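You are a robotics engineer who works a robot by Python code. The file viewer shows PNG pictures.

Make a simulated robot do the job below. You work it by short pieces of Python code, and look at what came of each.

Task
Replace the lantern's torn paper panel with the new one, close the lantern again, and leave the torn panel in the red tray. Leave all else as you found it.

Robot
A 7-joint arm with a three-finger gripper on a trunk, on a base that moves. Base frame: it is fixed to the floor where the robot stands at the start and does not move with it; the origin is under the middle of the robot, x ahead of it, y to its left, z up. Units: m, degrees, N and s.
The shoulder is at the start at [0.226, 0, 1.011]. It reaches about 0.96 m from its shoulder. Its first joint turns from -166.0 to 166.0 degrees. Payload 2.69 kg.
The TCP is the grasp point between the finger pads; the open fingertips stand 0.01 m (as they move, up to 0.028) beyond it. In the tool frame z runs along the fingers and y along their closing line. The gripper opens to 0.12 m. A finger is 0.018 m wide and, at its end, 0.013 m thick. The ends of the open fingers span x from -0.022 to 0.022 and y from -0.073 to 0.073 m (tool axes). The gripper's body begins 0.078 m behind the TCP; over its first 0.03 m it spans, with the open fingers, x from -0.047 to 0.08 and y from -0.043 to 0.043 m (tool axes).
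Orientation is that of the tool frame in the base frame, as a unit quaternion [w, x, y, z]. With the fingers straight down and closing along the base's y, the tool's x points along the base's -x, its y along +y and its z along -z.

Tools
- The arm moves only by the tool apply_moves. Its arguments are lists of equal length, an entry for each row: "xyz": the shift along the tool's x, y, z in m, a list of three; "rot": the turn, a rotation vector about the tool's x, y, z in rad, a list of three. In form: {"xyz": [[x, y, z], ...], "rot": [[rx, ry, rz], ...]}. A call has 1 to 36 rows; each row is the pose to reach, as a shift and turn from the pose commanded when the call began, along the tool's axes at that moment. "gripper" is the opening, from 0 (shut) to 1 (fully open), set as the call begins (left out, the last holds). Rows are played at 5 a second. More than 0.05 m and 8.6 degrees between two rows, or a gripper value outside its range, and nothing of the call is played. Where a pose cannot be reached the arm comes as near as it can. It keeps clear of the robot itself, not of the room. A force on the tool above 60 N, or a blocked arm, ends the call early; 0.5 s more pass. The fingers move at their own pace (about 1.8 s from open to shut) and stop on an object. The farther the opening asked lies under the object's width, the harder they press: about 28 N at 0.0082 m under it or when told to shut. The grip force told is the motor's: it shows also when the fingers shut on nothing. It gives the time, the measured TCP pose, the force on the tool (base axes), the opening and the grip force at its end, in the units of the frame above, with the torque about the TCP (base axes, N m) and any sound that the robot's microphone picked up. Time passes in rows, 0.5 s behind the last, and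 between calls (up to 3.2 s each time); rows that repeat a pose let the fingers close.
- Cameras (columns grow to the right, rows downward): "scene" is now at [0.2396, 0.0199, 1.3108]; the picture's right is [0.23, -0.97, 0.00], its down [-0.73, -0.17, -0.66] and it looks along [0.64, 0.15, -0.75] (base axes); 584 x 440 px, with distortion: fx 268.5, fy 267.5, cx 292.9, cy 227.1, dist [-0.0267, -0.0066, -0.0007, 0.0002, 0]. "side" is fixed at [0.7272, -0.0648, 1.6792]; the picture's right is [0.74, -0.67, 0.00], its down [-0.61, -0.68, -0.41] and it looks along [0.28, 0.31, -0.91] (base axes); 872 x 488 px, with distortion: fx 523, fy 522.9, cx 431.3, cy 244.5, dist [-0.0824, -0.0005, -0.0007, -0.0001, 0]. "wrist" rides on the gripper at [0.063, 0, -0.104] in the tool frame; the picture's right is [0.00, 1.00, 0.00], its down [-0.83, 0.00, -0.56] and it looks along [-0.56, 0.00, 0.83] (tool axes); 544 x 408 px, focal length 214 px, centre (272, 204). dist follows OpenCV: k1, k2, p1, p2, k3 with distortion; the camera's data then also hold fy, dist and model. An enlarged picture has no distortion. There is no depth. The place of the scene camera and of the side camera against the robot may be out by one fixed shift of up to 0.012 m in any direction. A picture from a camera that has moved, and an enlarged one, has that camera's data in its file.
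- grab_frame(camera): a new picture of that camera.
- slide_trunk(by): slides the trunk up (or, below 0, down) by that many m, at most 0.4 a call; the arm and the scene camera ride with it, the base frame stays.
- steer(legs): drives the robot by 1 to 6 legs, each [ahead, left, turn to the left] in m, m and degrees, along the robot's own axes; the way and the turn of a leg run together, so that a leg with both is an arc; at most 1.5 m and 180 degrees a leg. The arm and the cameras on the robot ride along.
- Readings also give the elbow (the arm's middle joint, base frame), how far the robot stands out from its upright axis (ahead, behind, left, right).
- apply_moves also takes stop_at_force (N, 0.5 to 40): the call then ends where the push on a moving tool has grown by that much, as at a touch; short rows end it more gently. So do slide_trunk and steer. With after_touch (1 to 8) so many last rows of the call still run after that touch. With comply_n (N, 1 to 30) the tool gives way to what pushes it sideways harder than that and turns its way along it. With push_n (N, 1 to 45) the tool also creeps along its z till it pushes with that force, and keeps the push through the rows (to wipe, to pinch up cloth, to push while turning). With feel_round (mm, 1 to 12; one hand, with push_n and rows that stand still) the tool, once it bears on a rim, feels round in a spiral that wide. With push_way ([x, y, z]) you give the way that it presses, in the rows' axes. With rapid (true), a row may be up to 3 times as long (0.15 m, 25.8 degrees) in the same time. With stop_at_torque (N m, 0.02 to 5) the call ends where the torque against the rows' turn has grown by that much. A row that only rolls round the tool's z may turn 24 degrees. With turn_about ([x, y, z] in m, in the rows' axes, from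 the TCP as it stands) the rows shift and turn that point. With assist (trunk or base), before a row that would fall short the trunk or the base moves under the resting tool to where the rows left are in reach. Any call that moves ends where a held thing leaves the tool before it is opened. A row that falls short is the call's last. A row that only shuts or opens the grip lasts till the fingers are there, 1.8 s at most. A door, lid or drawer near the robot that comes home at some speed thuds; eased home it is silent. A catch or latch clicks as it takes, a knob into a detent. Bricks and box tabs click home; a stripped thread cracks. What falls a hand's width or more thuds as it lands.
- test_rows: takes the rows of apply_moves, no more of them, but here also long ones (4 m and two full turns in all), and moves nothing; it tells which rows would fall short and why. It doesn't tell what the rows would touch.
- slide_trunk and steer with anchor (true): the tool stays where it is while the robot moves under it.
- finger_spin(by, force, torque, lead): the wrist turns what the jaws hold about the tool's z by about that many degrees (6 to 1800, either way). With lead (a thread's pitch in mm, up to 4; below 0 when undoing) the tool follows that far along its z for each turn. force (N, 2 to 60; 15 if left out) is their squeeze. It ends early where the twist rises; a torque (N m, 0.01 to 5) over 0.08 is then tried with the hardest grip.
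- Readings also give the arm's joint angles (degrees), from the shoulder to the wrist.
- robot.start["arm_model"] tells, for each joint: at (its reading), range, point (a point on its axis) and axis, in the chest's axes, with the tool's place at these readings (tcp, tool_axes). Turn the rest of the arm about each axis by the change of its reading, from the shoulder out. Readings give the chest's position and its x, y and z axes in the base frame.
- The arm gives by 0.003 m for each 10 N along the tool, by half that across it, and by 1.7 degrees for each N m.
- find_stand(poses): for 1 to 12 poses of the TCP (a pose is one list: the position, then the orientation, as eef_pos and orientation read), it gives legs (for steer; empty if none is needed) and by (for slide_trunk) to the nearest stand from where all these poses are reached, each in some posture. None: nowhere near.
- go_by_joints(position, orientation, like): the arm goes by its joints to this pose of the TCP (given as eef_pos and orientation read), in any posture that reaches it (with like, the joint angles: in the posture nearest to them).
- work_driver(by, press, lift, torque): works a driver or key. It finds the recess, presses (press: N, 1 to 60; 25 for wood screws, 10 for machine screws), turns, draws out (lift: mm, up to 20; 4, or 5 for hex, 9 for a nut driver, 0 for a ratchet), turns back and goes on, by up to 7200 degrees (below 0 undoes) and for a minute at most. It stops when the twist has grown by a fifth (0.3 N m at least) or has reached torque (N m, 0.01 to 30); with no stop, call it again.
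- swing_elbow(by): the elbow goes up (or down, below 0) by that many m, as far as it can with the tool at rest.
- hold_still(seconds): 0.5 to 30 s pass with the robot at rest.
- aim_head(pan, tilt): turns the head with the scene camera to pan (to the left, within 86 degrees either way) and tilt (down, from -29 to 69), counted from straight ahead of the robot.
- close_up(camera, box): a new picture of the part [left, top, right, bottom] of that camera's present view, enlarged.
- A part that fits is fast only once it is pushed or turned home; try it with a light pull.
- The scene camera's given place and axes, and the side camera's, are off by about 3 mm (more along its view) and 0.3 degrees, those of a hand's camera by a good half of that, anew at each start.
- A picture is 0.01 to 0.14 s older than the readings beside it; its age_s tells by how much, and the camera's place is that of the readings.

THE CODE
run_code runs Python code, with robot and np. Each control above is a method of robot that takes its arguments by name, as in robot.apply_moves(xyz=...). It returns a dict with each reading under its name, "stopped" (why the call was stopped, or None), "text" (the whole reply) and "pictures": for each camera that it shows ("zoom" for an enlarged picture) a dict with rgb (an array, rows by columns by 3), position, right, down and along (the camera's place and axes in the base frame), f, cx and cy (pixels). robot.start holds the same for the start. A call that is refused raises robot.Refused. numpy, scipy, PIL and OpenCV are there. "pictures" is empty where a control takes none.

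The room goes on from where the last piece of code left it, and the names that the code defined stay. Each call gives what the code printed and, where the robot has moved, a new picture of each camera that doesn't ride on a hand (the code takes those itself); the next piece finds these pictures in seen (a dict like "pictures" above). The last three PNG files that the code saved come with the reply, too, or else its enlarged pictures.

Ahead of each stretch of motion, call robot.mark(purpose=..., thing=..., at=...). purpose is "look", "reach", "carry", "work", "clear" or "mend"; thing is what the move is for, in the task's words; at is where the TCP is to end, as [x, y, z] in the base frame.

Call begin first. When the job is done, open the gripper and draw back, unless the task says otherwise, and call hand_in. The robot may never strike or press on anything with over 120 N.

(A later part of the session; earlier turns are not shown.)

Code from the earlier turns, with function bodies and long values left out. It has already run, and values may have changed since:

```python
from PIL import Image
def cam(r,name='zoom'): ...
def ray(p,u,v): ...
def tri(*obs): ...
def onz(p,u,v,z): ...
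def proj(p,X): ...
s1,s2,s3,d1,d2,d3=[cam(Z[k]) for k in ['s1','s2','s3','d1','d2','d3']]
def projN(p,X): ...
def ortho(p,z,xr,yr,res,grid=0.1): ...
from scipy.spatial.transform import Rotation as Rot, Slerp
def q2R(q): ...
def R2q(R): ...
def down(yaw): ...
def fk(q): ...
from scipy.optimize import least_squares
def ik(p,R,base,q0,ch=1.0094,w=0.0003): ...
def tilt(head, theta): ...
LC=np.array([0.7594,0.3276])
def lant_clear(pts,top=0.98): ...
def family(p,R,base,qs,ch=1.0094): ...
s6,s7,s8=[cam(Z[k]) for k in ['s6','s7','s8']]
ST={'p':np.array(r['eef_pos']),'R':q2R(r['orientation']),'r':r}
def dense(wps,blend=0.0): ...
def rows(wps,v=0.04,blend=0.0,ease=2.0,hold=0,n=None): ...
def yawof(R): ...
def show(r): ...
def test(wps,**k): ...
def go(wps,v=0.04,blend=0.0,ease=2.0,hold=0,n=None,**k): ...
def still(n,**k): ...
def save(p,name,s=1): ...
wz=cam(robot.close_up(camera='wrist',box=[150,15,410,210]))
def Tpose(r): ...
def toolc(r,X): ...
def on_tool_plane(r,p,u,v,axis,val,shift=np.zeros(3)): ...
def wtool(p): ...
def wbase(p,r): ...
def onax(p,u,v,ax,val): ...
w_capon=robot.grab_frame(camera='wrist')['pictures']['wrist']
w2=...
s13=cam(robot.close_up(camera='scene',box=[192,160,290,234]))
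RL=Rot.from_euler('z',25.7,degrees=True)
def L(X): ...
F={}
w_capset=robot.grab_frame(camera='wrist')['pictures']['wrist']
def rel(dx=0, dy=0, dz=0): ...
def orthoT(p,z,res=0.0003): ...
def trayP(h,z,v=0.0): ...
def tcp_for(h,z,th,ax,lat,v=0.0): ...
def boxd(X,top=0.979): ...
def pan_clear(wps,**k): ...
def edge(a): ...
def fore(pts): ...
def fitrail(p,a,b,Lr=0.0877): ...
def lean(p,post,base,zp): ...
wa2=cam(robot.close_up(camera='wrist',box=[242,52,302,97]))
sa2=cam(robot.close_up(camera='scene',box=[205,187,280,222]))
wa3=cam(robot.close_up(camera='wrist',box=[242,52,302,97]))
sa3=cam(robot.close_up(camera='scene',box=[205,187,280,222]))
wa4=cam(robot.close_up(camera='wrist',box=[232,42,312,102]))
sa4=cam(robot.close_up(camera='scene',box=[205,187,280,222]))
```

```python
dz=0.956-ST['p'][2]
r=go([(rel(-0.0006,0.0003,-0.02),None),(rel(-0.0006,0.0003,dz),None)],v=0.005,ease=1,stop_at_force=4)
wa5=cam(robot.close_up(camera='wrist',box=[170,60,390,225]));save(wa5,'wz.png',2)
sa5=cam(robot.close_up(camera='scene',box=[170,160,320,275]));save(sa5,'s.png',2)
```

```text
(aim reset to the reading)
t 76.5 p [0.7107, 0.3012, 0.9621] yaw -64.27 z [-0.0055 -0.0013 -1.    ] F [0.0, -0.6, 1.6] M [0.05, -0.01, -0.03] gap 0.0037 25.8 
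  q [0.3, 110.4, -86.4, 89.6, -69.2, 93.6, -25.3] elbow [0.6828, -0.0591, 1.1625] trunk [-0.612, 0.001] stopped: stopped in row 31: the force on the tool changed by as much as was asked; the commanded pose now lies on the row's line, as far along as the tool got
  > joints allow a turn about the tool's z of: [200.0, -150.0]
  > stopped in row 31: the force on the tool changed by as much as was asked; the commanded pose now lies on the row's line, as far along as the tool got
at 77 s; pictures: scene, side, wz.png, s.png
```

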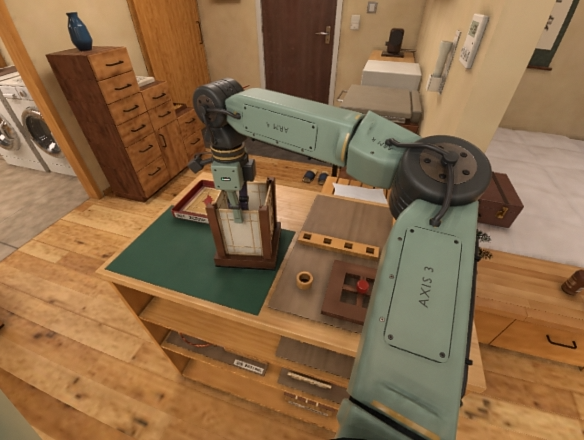

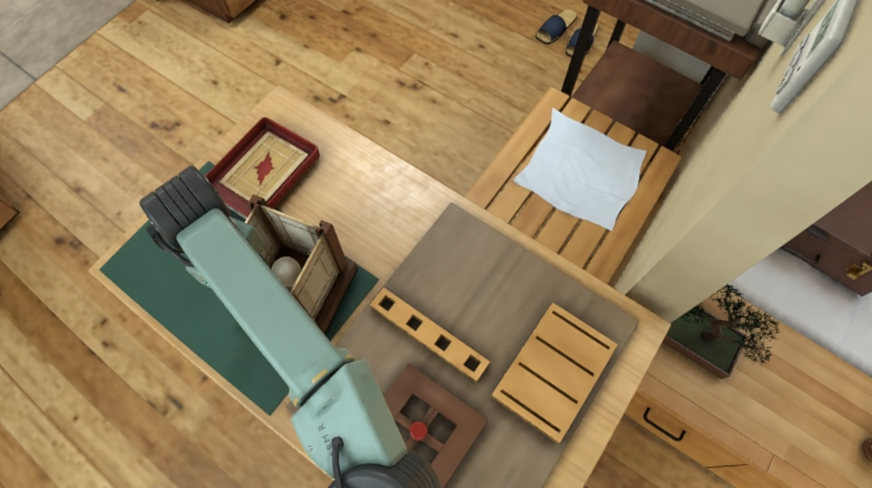

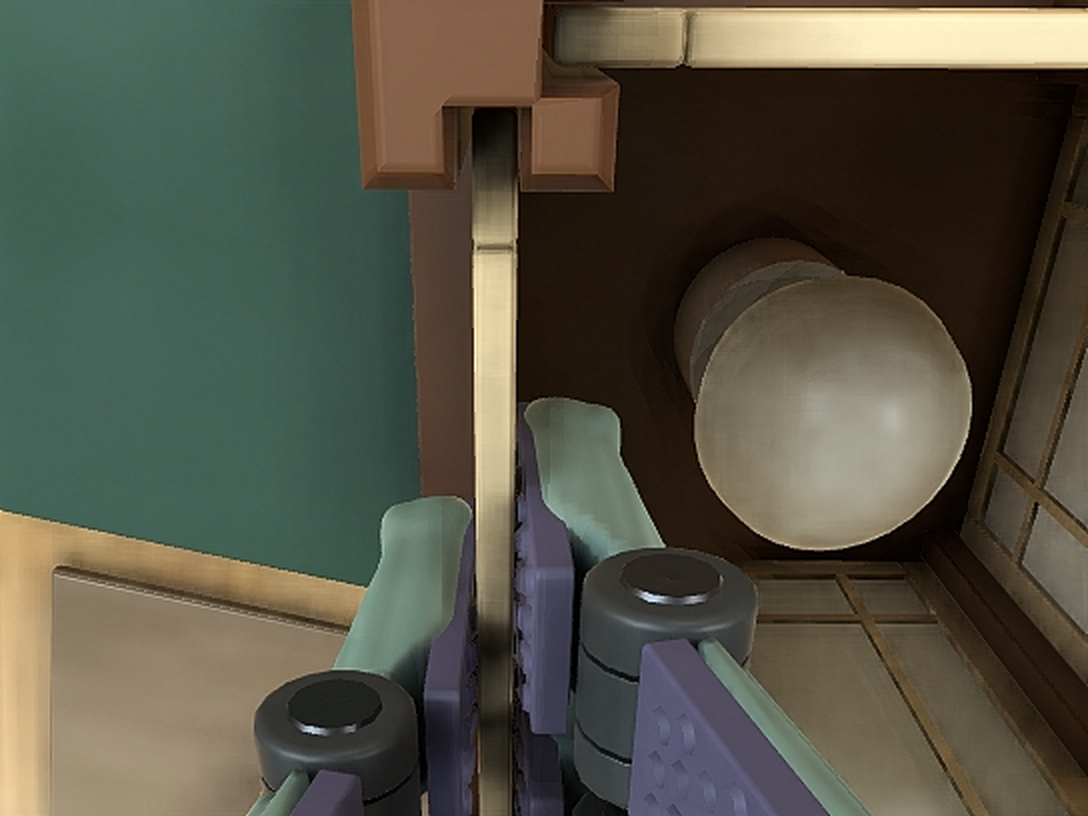

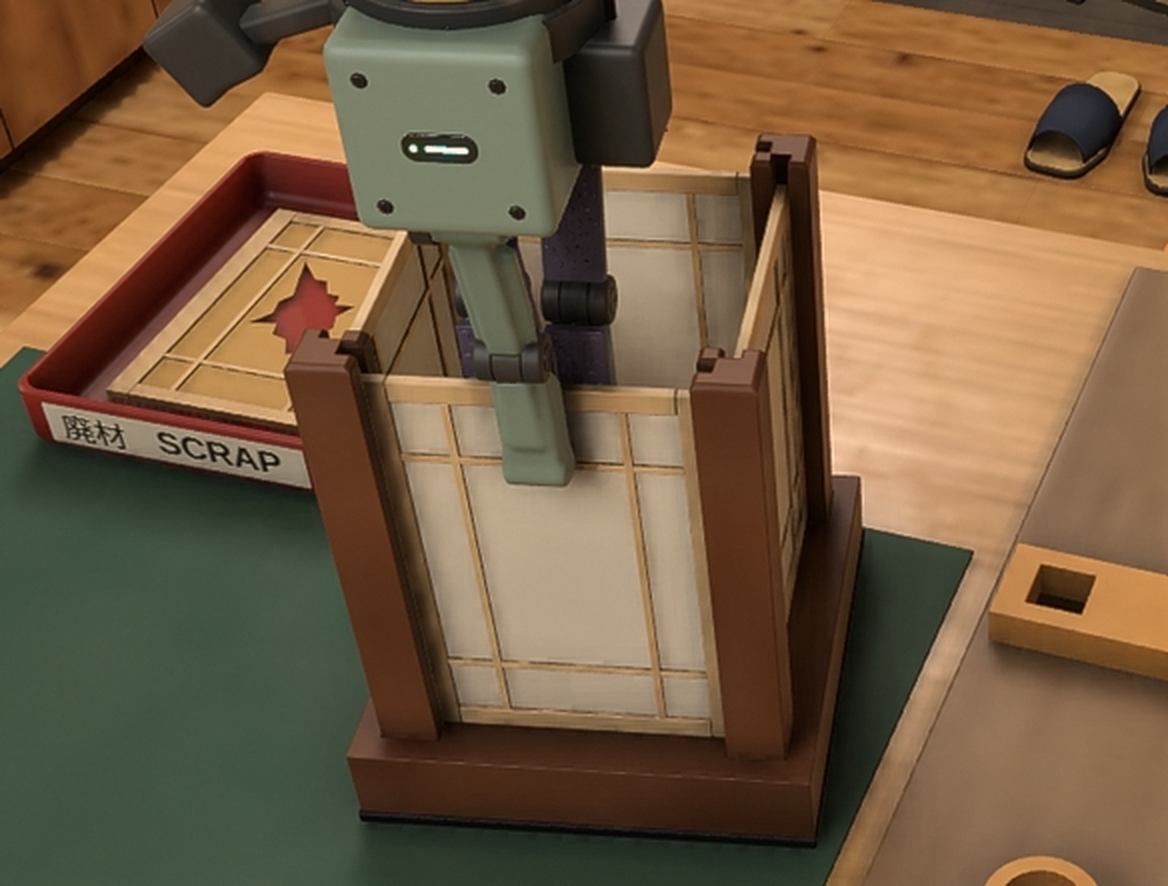

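```python
robot.mark(purpose='clear',thing='new paper panel',at=[0.711,0.301,1.03])
r=still(2,gripper=0.38)
robot.mark(purpose='reach',thing="lantern's lid",at=[0.7637,-0.0042,0.837])
Rc=down(-77.6)
wps=[(rel(0,0,0.075),None),([0.735,0.15,1.04],down(-70)),([0.7637,-0.0042,0.94],Rc),([0.7637,-0.0042,0.872],Rc)]
t=test(wps,v=0.038,blend=0.018,ease=3)
if 'every row' in t['text']:
    r=go(wps,v=0.038,blend=0.018,ease=3)
    wc=cam(robot.close_up(camera='wrist',box=[130,10,414,223]));save(wc,'wz.png',2)
    sc_=cam(robot.close_up(camera='scene',box=[180,165,310,275]));save(sc_,'s.png',2)
    dc=cam(robot.close_up(camera='side',box=[195,190,365,335]));save(dc,'d.png',1.5)
```

```text
t 77.8 p [0.7107, 0.3012, 0.9621] yaw -64.27 z [-0.0009 -0.0089 -1.    ] F [-0.3, 0.7, 0.2] M [0.02, 0.01, -0.01] gap 0.0458 0.1 
  q [0.0, 110.6, -86.6, 89.5, -69.3, 93.9, -25.2] elbow [0.6798, -0.057, 1.1635] trunk [-0.612, 0.001] stopped: None
  > mean force: [0.16, -0.11, 0.32]
  > joints allow a turn about the tool's z of: [200.0, -150.0]
16 rows: every row is in reach
t 81.3 p [0.7621, -0.0047, 0.8727] yaw -77.34 z [ 0.0056  0.0006 -1.    ] F [0.8, -0.1, 0.9] M [-0.01, -0.03, -0.01] gap 0.0458 0.0 
  q [48.3, 100.0, -84.6, 118.0, -79.0, 89.9, -32.5] elbow [0.6082, -0.3309, 1.1008] trunk [-0.612, 0.001] stopped: None
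  > joints allow a turn about the tool's z of: [210.0, -140.0]
at 81 s; pictures: scene, side, wz.png, s.png, d.png
```

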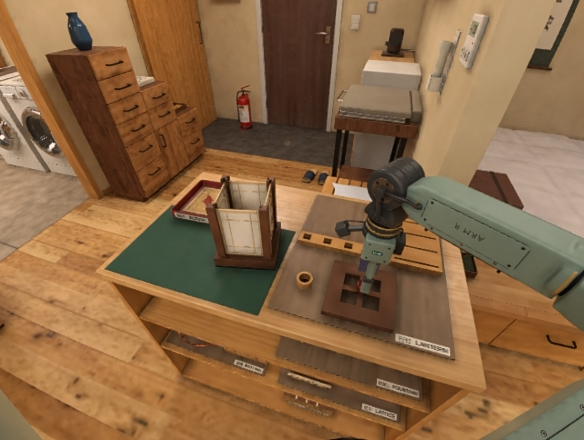

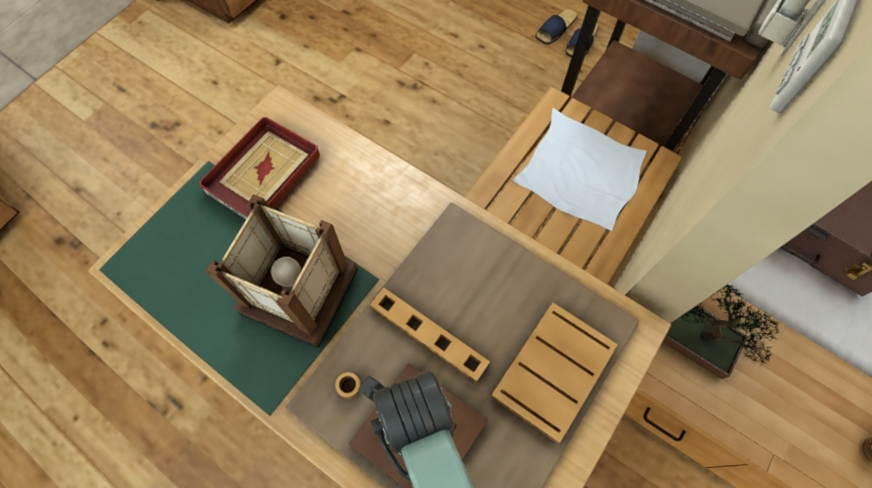

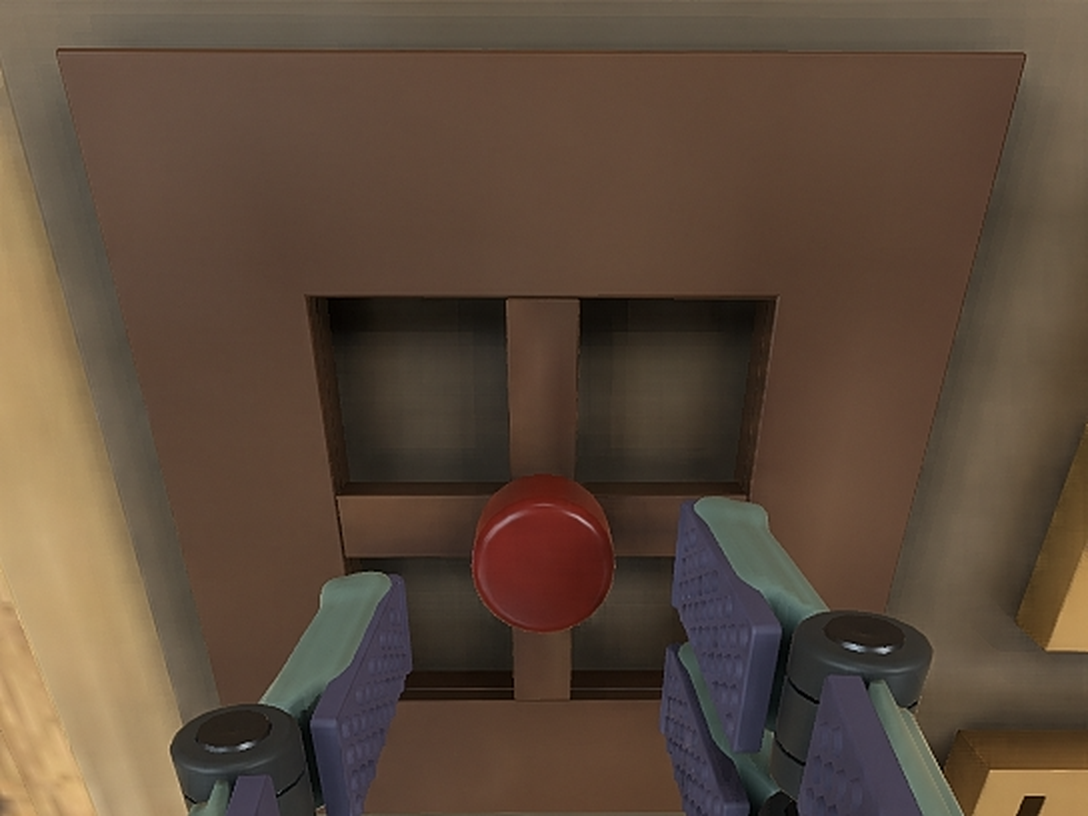

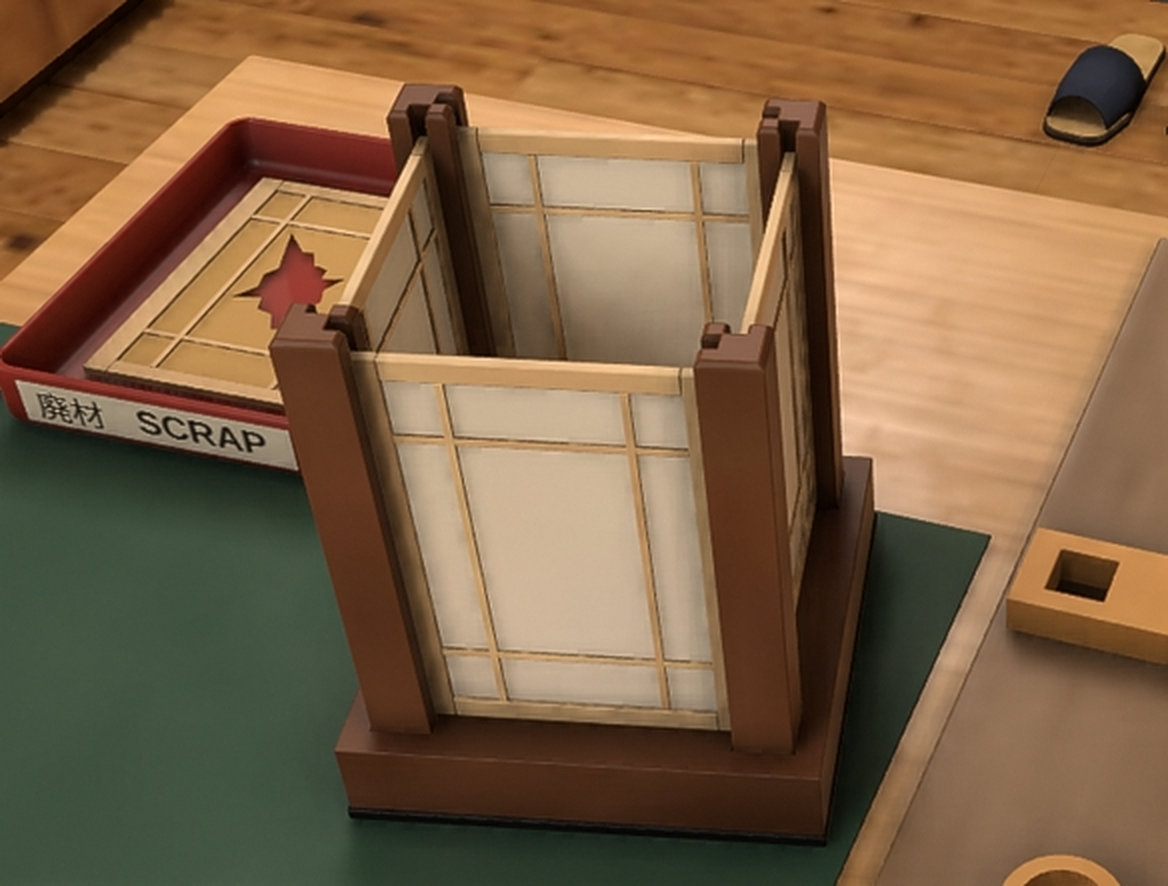

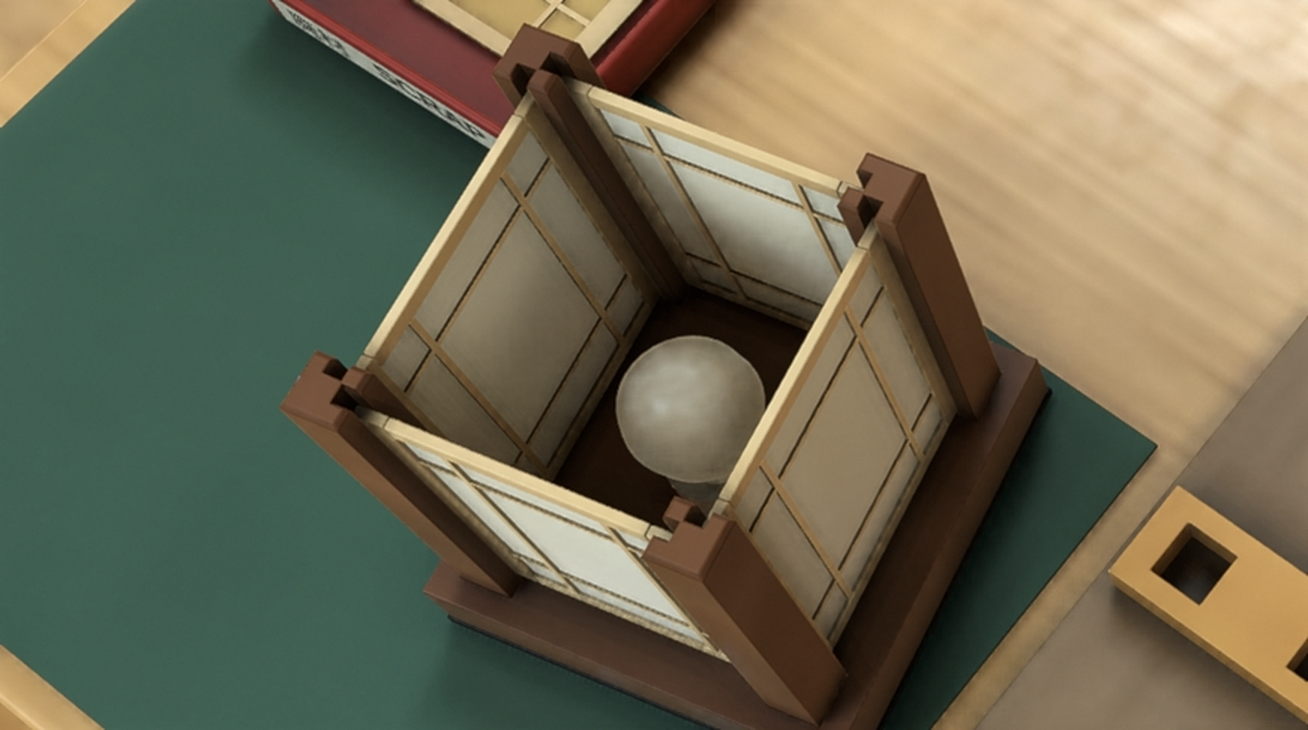

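```python
def fitcap(p,uvs,s=2):
    t=wtool(p);M={'FL':(.0795,-.0795),'BL':(.0795,.0795),'iFL':(.0443,-.0443),'iBL':(.0443,.0443),'iFR':(-.0443,-.0443),'iBR':(-.0443,.0443)}
    def f(v):
        c,sn=np.cos(v[3]),np.sin(v[3])
        return np.concatenate([proj(t,[v[0]+c*M[k][0]-sn*M[k][1],v[1]+sn*M[k][0]+c*M[k][1],v[2]])-np.array(uv)/s for k,uv in uvs.items()])
    o=least_squares(f,[0,0,0.05,0]);return np.round(np.r_[o.x[:3]*1000,np.degrees(o.x[3])],2),np.round(o.fun,1)
print('now',fitcap(wc,{'FL':(57,50),'BL':(1026,54),'iFL':(305,295),'iBL':(780,296)}))
print('held',fitcap(w2,{'FL':(215,27),'BL':(868,27),'iFL':(387,189),'iBL':(695,189)}))
print('hover',fitcap(wz,{'FL':(33,52),'BL':(1031,52),'iFL':(283,302),'iBL':(773,302)}))
Image.fromarray(np.hstack([w_capon['rgb'],w_capset['rgb']])).resize((2176,816),Image.LANCZOS).crop((150,0,2050,560)).save('cmp.png')
```

```text
now (array([ 2.79,  0.11, 70.67,  0.16]), array([-0.1,  0. ,  0.5, -0.1,  0.5, -0.1, -1.1,  0.2]))
held (array([ 2.46, -0.12, 34.03,  0.  ]), array([-0.4,  0.1, -0. ,  0.1,  0.6, -0.1, -0.1, -0.1]))
hover (array([ 1.86,  3.89, 80.06,  0.01]), array([-0.4, -0.2, -0.3, -0.1,  0.6,  0.2,  0.1,  0.2]))
at 81 s; pictures: cmp.png
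```

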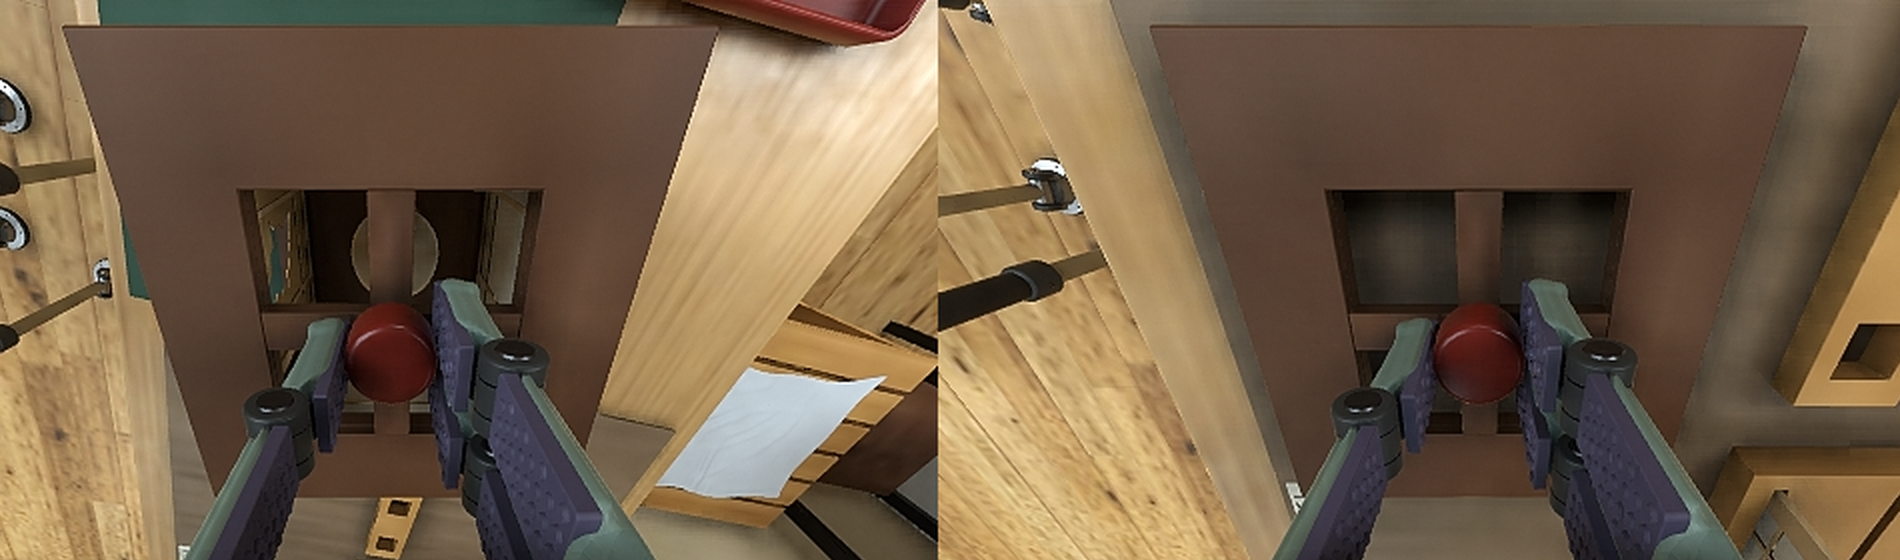

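```python
r=go([(rel(0.0002,0.0002,-0.0362),None)],v=0.013)
r=still(3,gripper=0.0)
wg=robot.grab_frame(camera='wrist')['pictures']['wrist']
robot.mark(purpose='carry',thing="lantern's lid",at=[0.765,0.3257,1.015])
Rk=down(-64.35)
wps=[(rel(0,0,0.13),None),([0.764,0.06,1.055],down(-73)),([0.7645,0.3258,1.055],Rk),([0.7645,0.3258,1.036],Rk)]
PAN=np.array([[x,y,0.053] for x in np.linspace(-.08,.08,5) for y in np.linspace(-.08,.08,5)])
pc=pan_clear(wps,v=0.036,blend=0.015,ease=3);print(pc)
t=test(wps,v=0.036,blend=0.015,ease=3)
if 'every row' in t['text'] and pc.min()>0.003 and r['finger_gap']>0.025:
    r=go(wps,v=0.036,blend=0.015,ease=3)
    wh=robot.grab_frame(camera='wrist')['pictures']['wrist']
    Image.fromarray(np.hstack([wg['rgb'],wh['rgb']])).resize((2176,816),Image.LANCZOS).crop((150,0,2050,560)).save('cmp.png')
    whz=cam(robot.close_up(camera='wrist',box=[165,70,385,235]));save(whz,'wz.png',2)
    sh=cam(robot.close_up(camera='scene',box=[188,155,292,234]));save(sh,'s.png',2)
```

```text
t 82.7 p [0.7644, -0.003, 0.8368] yaw -77.34 z [ 0.0056  0.0006 -1.    ] F [0.0, 0.2, 0.7] M [-0.01, -0.02, 0.0] gap 0.0458 0.1 
  q [48.0, 97.7, -88.7, 118.7, -82.9, 87.3, -32.1] elbow [0.6098, -0.3298, 1.0851] trunk [-0.612, 0.001] stopped: None
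  > joints allow a turn about the tool's z of: [210.0, -140.0]
t 84.1 p [0.7643, -0.0029, 0.8368] yaw -77.34 z [ 0.0056  0.0006 -1.    ] F [0.2, 0.2, 0.6] M [-0.03, 0.11, 0.02] gap 0.0278 27.9 
  q [48.0, 97.7, -88.7, 118.7, -82.9, 87.3, -32.1] elbow [0.6098, -0.3298, 1.0851] trunk [-0.612, 0.001] stopped: None
  > mean force: [0.17, 0.2, 0.39]
  > joints allow a turn about the tool's z of: [210.0, -140.0]
[0.161 0.161 0.161 0.161 0.161 0.147 0.127 0.108 0.081 0.05  0.026 0.023
 0.023 0.023 0.023 0.022 0.01  0.004]
18 rows: every row is in reach
t 88.0 p [0.7621, 0.3247, 1.0368] yaw -64.42 z [ 0.0045 -0.0004 -1.    ] F [0.3, 0.4, -1.8] M [0.02, -0.02, 0.05] gap 0.0278 28.2 
  q [-7.6, 114.2, -86.1, 68.9, -68.7, 101.8, -36.1] elbow [0.6647, -0.0118, 1.1829] trunk [-0.612, 0.001] stopped: None
  > joints allow a turn about the tool's z of: [210.0, -130.0]
at 88 s; pictures: scene, side, cmp.png, wz.png, s.png
```

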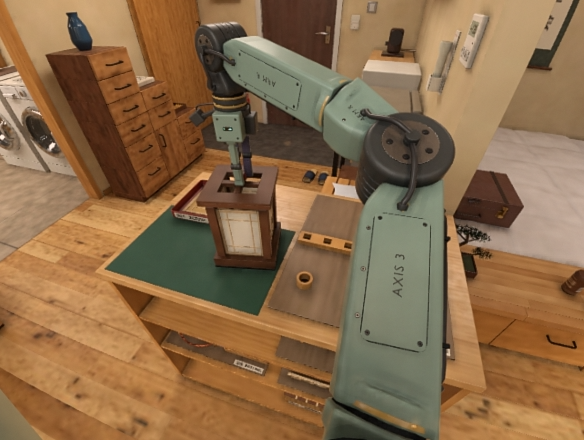

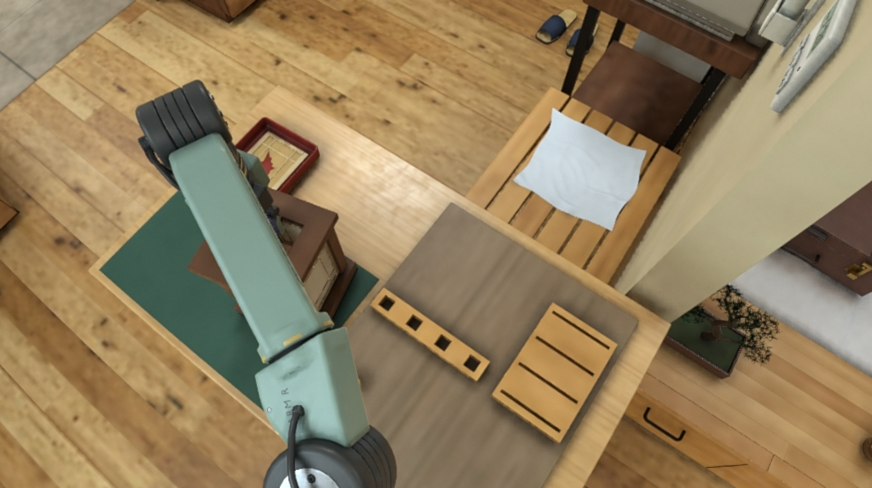

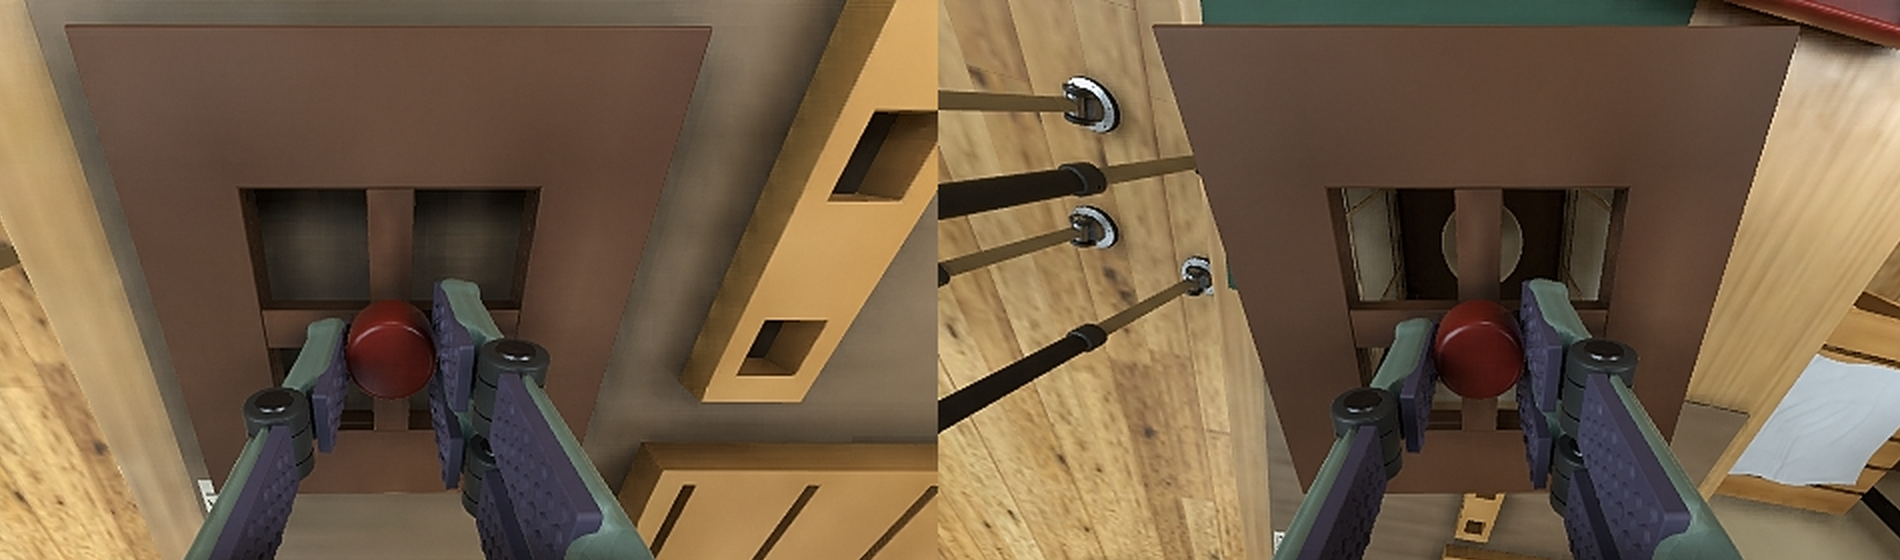

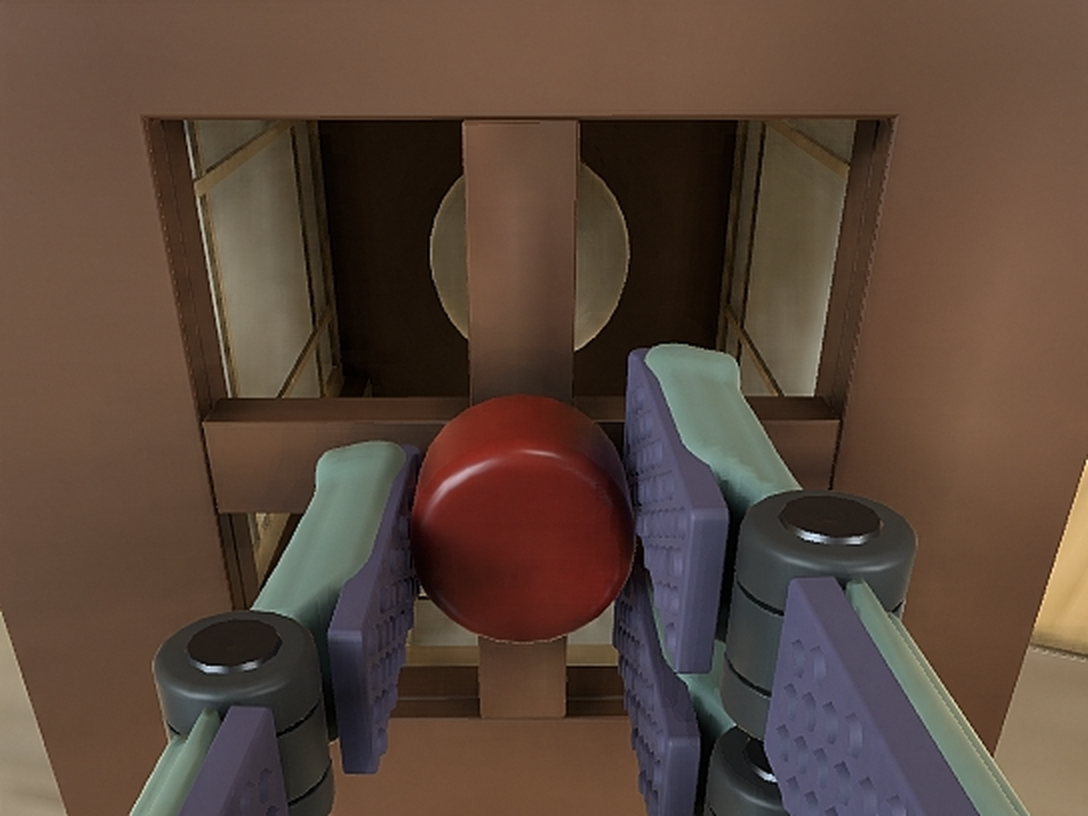

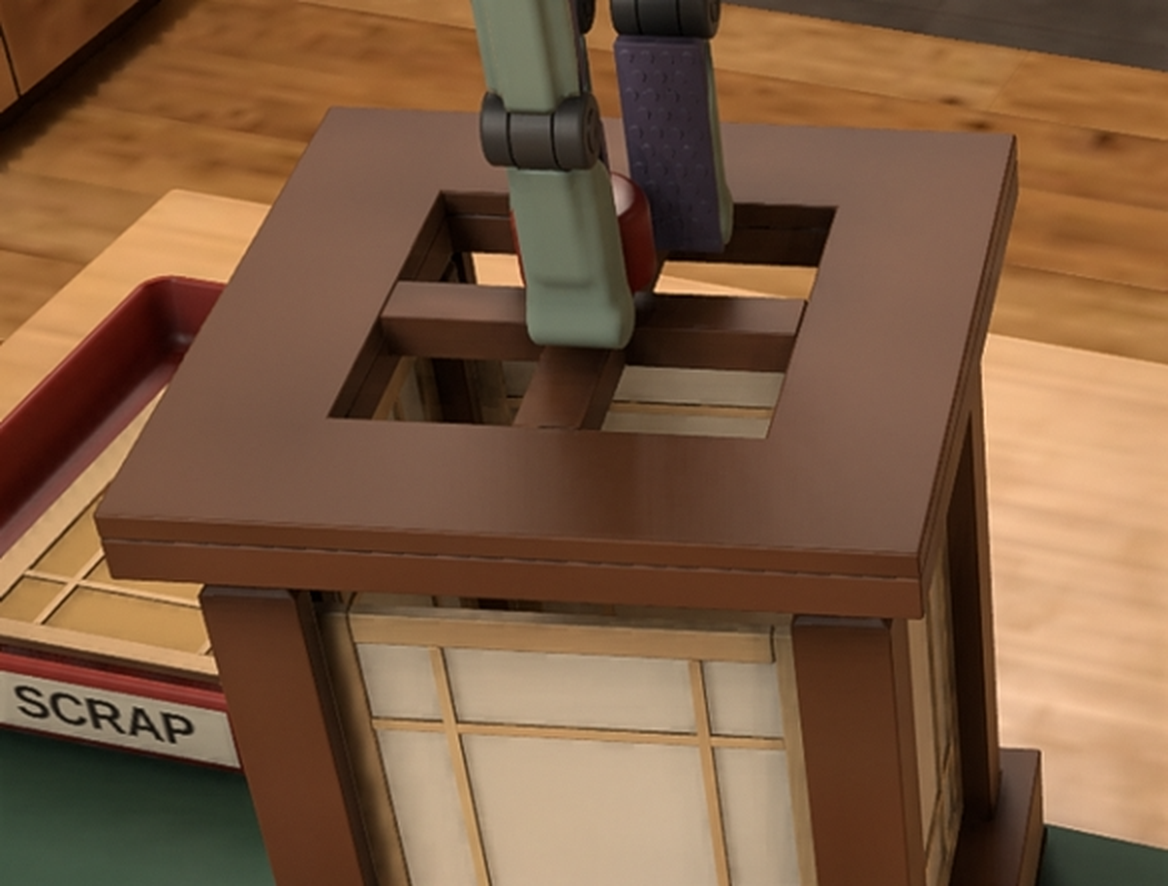

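```python
dh=cam(robot.close_up(camera='side',box=[180,180,350,320]));save(dh,'d.png',1.5)
# register the scene camera to the posts (picture sc_, same trunk height as now)
obs=[((271,347),F['pFLo']),((763,366),F['pFRo']),((826,104),F['pBRo']),((404,85),F['pBLo']),((745,142),F['bjR']),((478,130),F['bjL'])]
def shifted(p,d):
    q=dict(p);q['position']=np.array(p['position'])+d;return q
print(sc_['position'],sh['position'],s13['position'])
o=least_squares(lambda d:np.concatenate([proj(shifted(sc_,d),X)-np.array(uv)/2 for uv,X in obs]),np.zeros(3));print(o.x*1000,np.round(o.fun,1))
shc=dict(sh);shc['position']=np.array(sc_['position'])+o.x
for k in('right','down','along'): shc[k]=sc_[k]
print(sh['along'],sc_['along'])
```

```text
[ 0.355  -0.0443  1.3457] [ 0.3552 -0.0442  1.3457] [ 0.3552 -0.0442  1.3225]
[-1.719  -0.982   1.6564] [ 0.4 -0.7  0.   1.9 -0.5 -0.   0.6 -0.  -0.2 -0.5 -0.4 -0.8]
[ 0.644   0.3702 -0.6695] [ 0.6441  0.3703 -0.6694]
at 88 s; pictures: d.png
```

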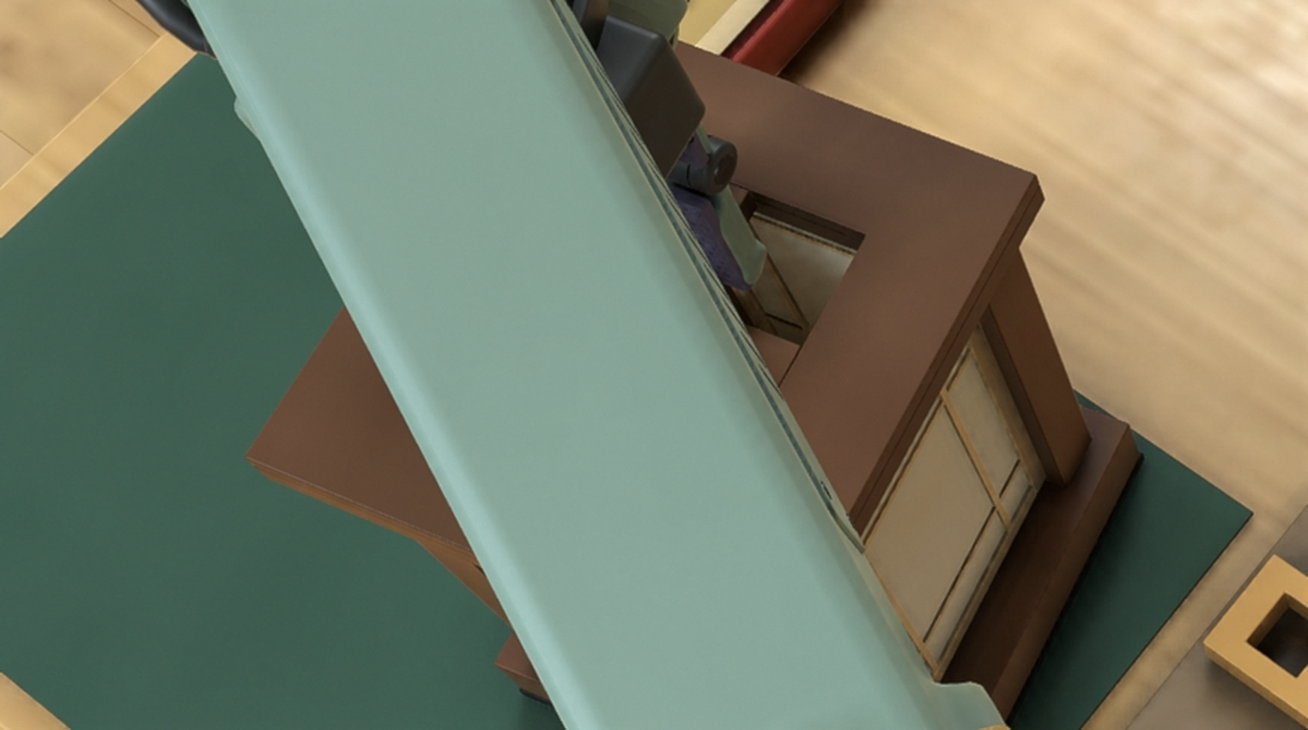

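```python
M={'FL':(-1,1),'BL':(1,1),'BR':(1,-1),'FR':(-1,-1)}
def cappts(v,k):
    h=0.0443 if k[0]=='i' else 0.0793;a=M[k[-2:]]
    return np.r_[LC,0]+RL.apply(np.array(v[:3])+Rot.from_rotvec([v[4],v[5],v[3]]).apply([a[0]*h,a[1]*h,0]))
def fitC(obs):
    f=lambda v:np.concatenate([(proj(p,cappts(v,k))-np.array(uv)/s) for p,s,dd in obs for k,uv in dd.items()])
    o=least_squares(f,[0,0,0.99,0,0,0]);print('x,y,z mm',np.round(o.x[:3]*1000,2),'yaw,roll,pitch',np.round(np.degrees(o.x[3:]),2),'rms',np.round(np.sqrt((o.fun**2).mean()),2));return o.x
v0=fitC([(s6,1,{'BL':(160,65),'BR':(519,79),'FR':(470,298),'FL':(38,277),'iBL':(219,108),'iBR':(426,117),'iFR':(390,237),'iFL':(160,226)}),(d3,1,{'BL':(359,18),'BR':(676,137),'FR':(502,462),'FL':(164,321),'iBL':(387,109),'iBR':(564,177),'iFR':(465,353),'iFL':(282,278)})])
v1=fitC([(shc,2,{'BL':(329,108),'BR':(1015,134),'FR':(919,554),'FL':(95,513),'iBL':(441,190),'iBR':(838,207),'iFR':(767,438),'iFL':(328,417)}),(dh,1.5,{'BR':(1035,174),'FL':(247,457),'iBR':(865,235)})])
print('held',fitcap(wh,{'FL':(216,27),'BL':(863,28),'iFL':(387,186),'iBL':(692,186)}))
print('posts centre',np.mean([L(F[k]) for k in('pFLo','pFRo','pBRo','pBLo')],0)*1000)
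```

```text
x,y,z mm [  0.06   0.08 985.37] yaw,roll,pitch [0.12 0.29 0.06] rms 1.41
x,y,z mm [  -1.76    1.28 1006.14] yaw,roll,pitch [0.12 0.31 0.04] rms 1.23
held (array([ 2.76, -0.64, 35.59,  0.06]), array([-0.1, -0.4, -0.2, -0.4,  0.5,  0.3, -0.1,  0.5]))
posts centre [ -0.0283  -0.0795 978.2611]
at 88 s; pictures: none, as the robot has not moved
```

```python
robot.mark(purpose='work',thing="lantern's lid",at=[0.7645,0.3252,1.015])
r=go([(rel(-0.0008,0.0016,-0.003),None),(rel(-0.0008,0.0016,-0.026),None)],v=0.003,ease=1,stop_at_force=6)
sh2=cam(robot.close_up(camera='scene',box=[188,155,292,234]));save(sh2,'s.png',2)
dh2=cam(robot.close_up(camera='side',box=[180,180,350,320]));save(dh2,'d.png',1.5)
```

```text
(aim reset to the reading)
t 90.5 p [0.763, 0.3258, 1.0157] yaw -64.42 z [ 0.0045 -0.0004 -1.    ] F [-0.4, 0.1, 0.2] M [0.02, -0.03, -0.02] gap 0.0278 28.0 
  q [-6.8, 112.8, -86.8, 70.9, -69.5, 100.0, -35.5] elbow [0.6697, -0.017, 1.1777] trunk [-0.613, 0.001] stopped: stopped in row 10: the force on the tool changed by as much as was asked; the commanded pose now lies on the row's line, as far along as the tool got
  > joints allow a turn about the tool's z of: [210.0, -130.0]
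  > stopped in row 10: the force on the tool changed by as much as was asked; the commanded pose now lies on the row's line, as far along as the tool got
at 91 s; pictures: scene, side, s.png, d.png
```

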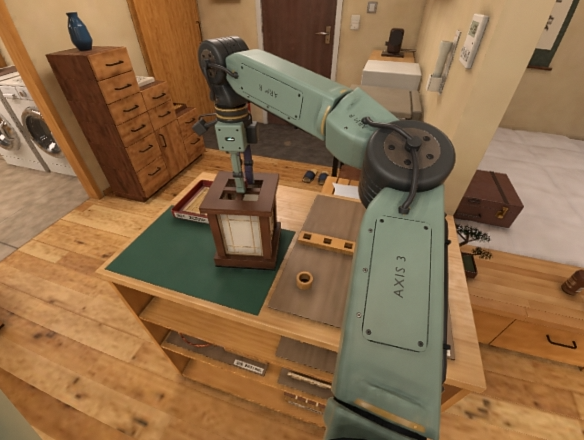

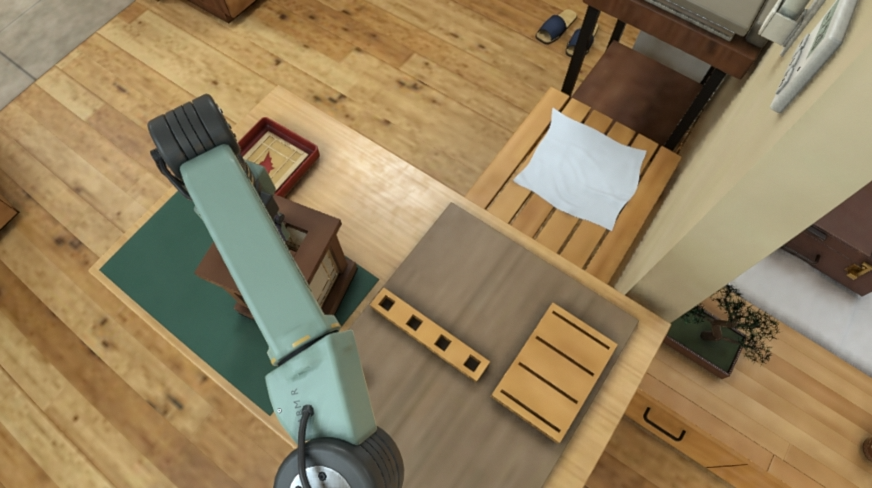

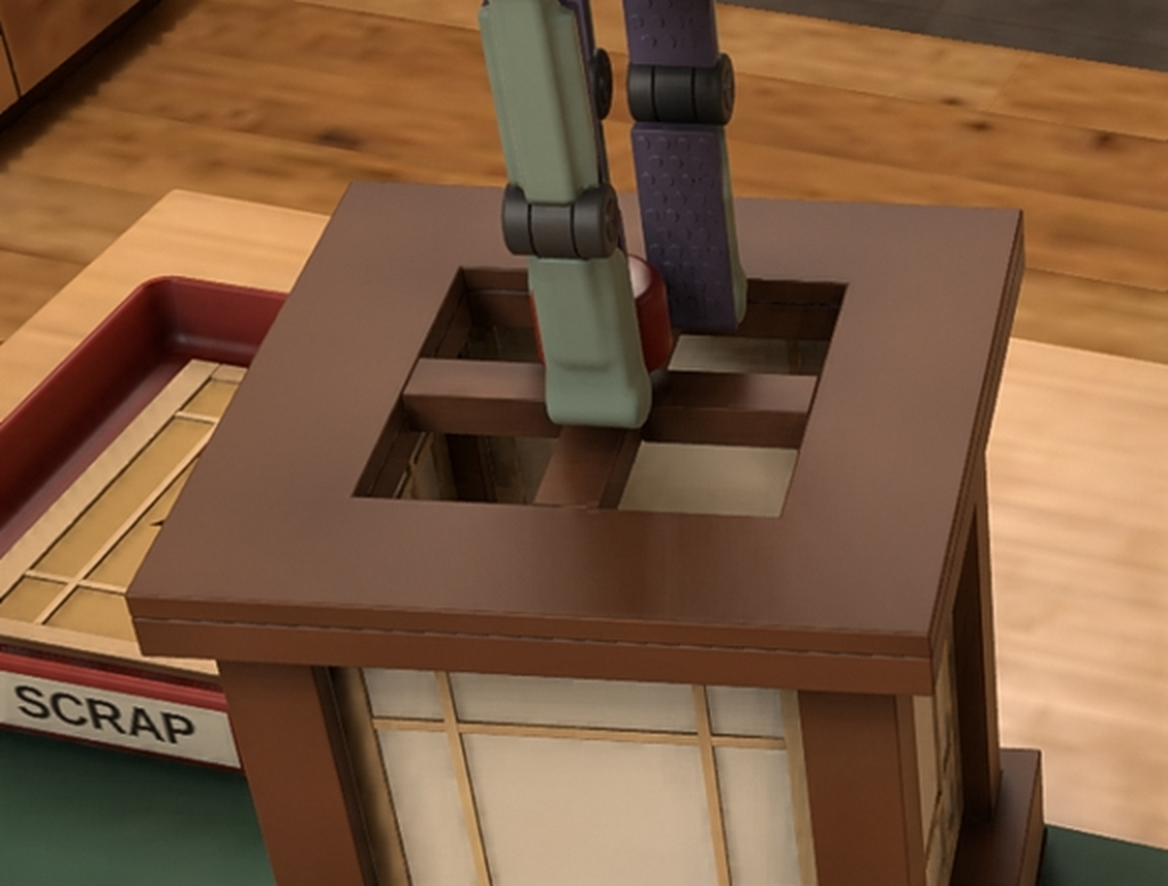

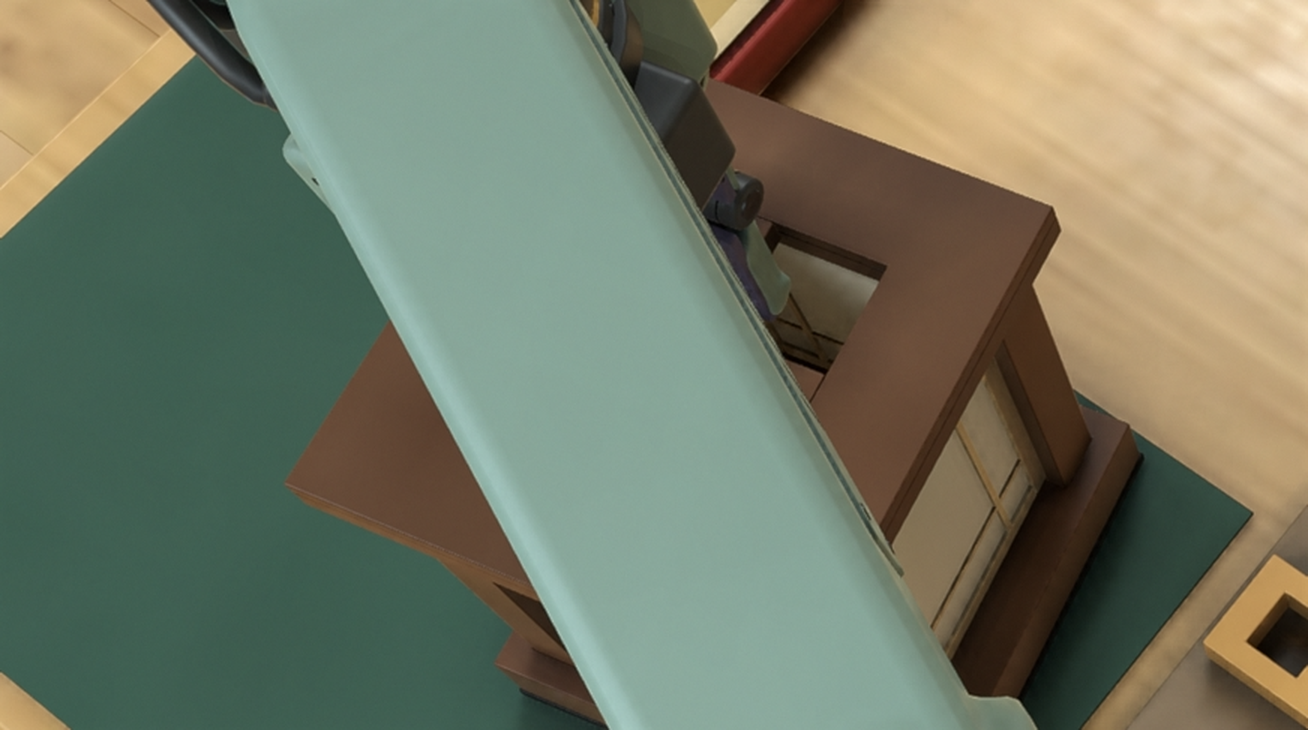

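```python
shc2=dict(sh2)
for k in('position','right','down','along'): shc2[k]=shc[k]
v2=fitC([(shc2,2,{'BL':(351,182),'BR':(1022,210),'FR':(929,637),'FL':(126,595),'iBL':(459,267),'iBR':(849,284),'iFR':(780,517),'iFL':(352,496)}),(dh2,1.5,{'BR':(1053,207),'FL':(285,484),'iBR':(887,266)})])
print((v2-v0)[:3]*1000,np.degrees(v2-v0)[3:])
```

```text
x,y,z mm [ -0.91   0.28 985.81] yaw,roll,pitch [ 0.02  0.32 -0.08] rms 0.75
[-0.9746  0.1971  0.442 ] [-0.1007  0.037  -0.1396]
at 91 s; pictures: none, as the robot has not moved
```

```python
robot.mark(purpose='clear',thing="lantern's lid",at=[0.66,0.0,1.08])
wps=[(rel(0,0,0.06),None),([0.66,0.0,1.08],down(-70))]
x,ro=rows(wps,v=0.036,blend=0.012,ease=3)
x=np.r_[np.zeros((3,3)),x];ro=np.r_[np.zeros((3,3)),ro]
t=robot.test_rows(xyz=x.tolist(),rot=ro.tolist());print(t['text'])
if 'every row' in t['text']:
    r=robot.apply_moves(xyz=x.tolist(),rot=ro.tolist(),gripper=1.0);show(r)
    de=cam(robot.close_up(camera='side',box=[195,180,350,320]))
    se=cam(robot.close_up(camera='scene',box=[165,160,305,275]));save(se,'s.png',2)
    de2=cam(robot.close_up(camera='side',box=[160,100,420,360]));save(de2,'d.png',1.5)
    Image.fromarray(np.vstack([d3['rgb'],de['rgb']])).save('cmp.png')
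```

```text
every row is in reach
t 95.7 p [0.6611, -0.001, 1.0813] yaw -69.80 z [ 0.0023  0.0033 -1.    ] F [0.7, 0.6, 0.3] M [0.0, -0.01, 0.0] gap 0.1195 0.0 
  q [50.4, 110.5, -54.2, 117.9, -53.4, 108.4, -29.9] elbow [0.574, -0.3277, 1.1772] trunk [-0.613, 0.001] stopped: None
  > joints allow a turn about the tool's z of: [210.0, -140.0]
at 96 s; pictures: scene, side, s.png, d.png, cmp.png
```

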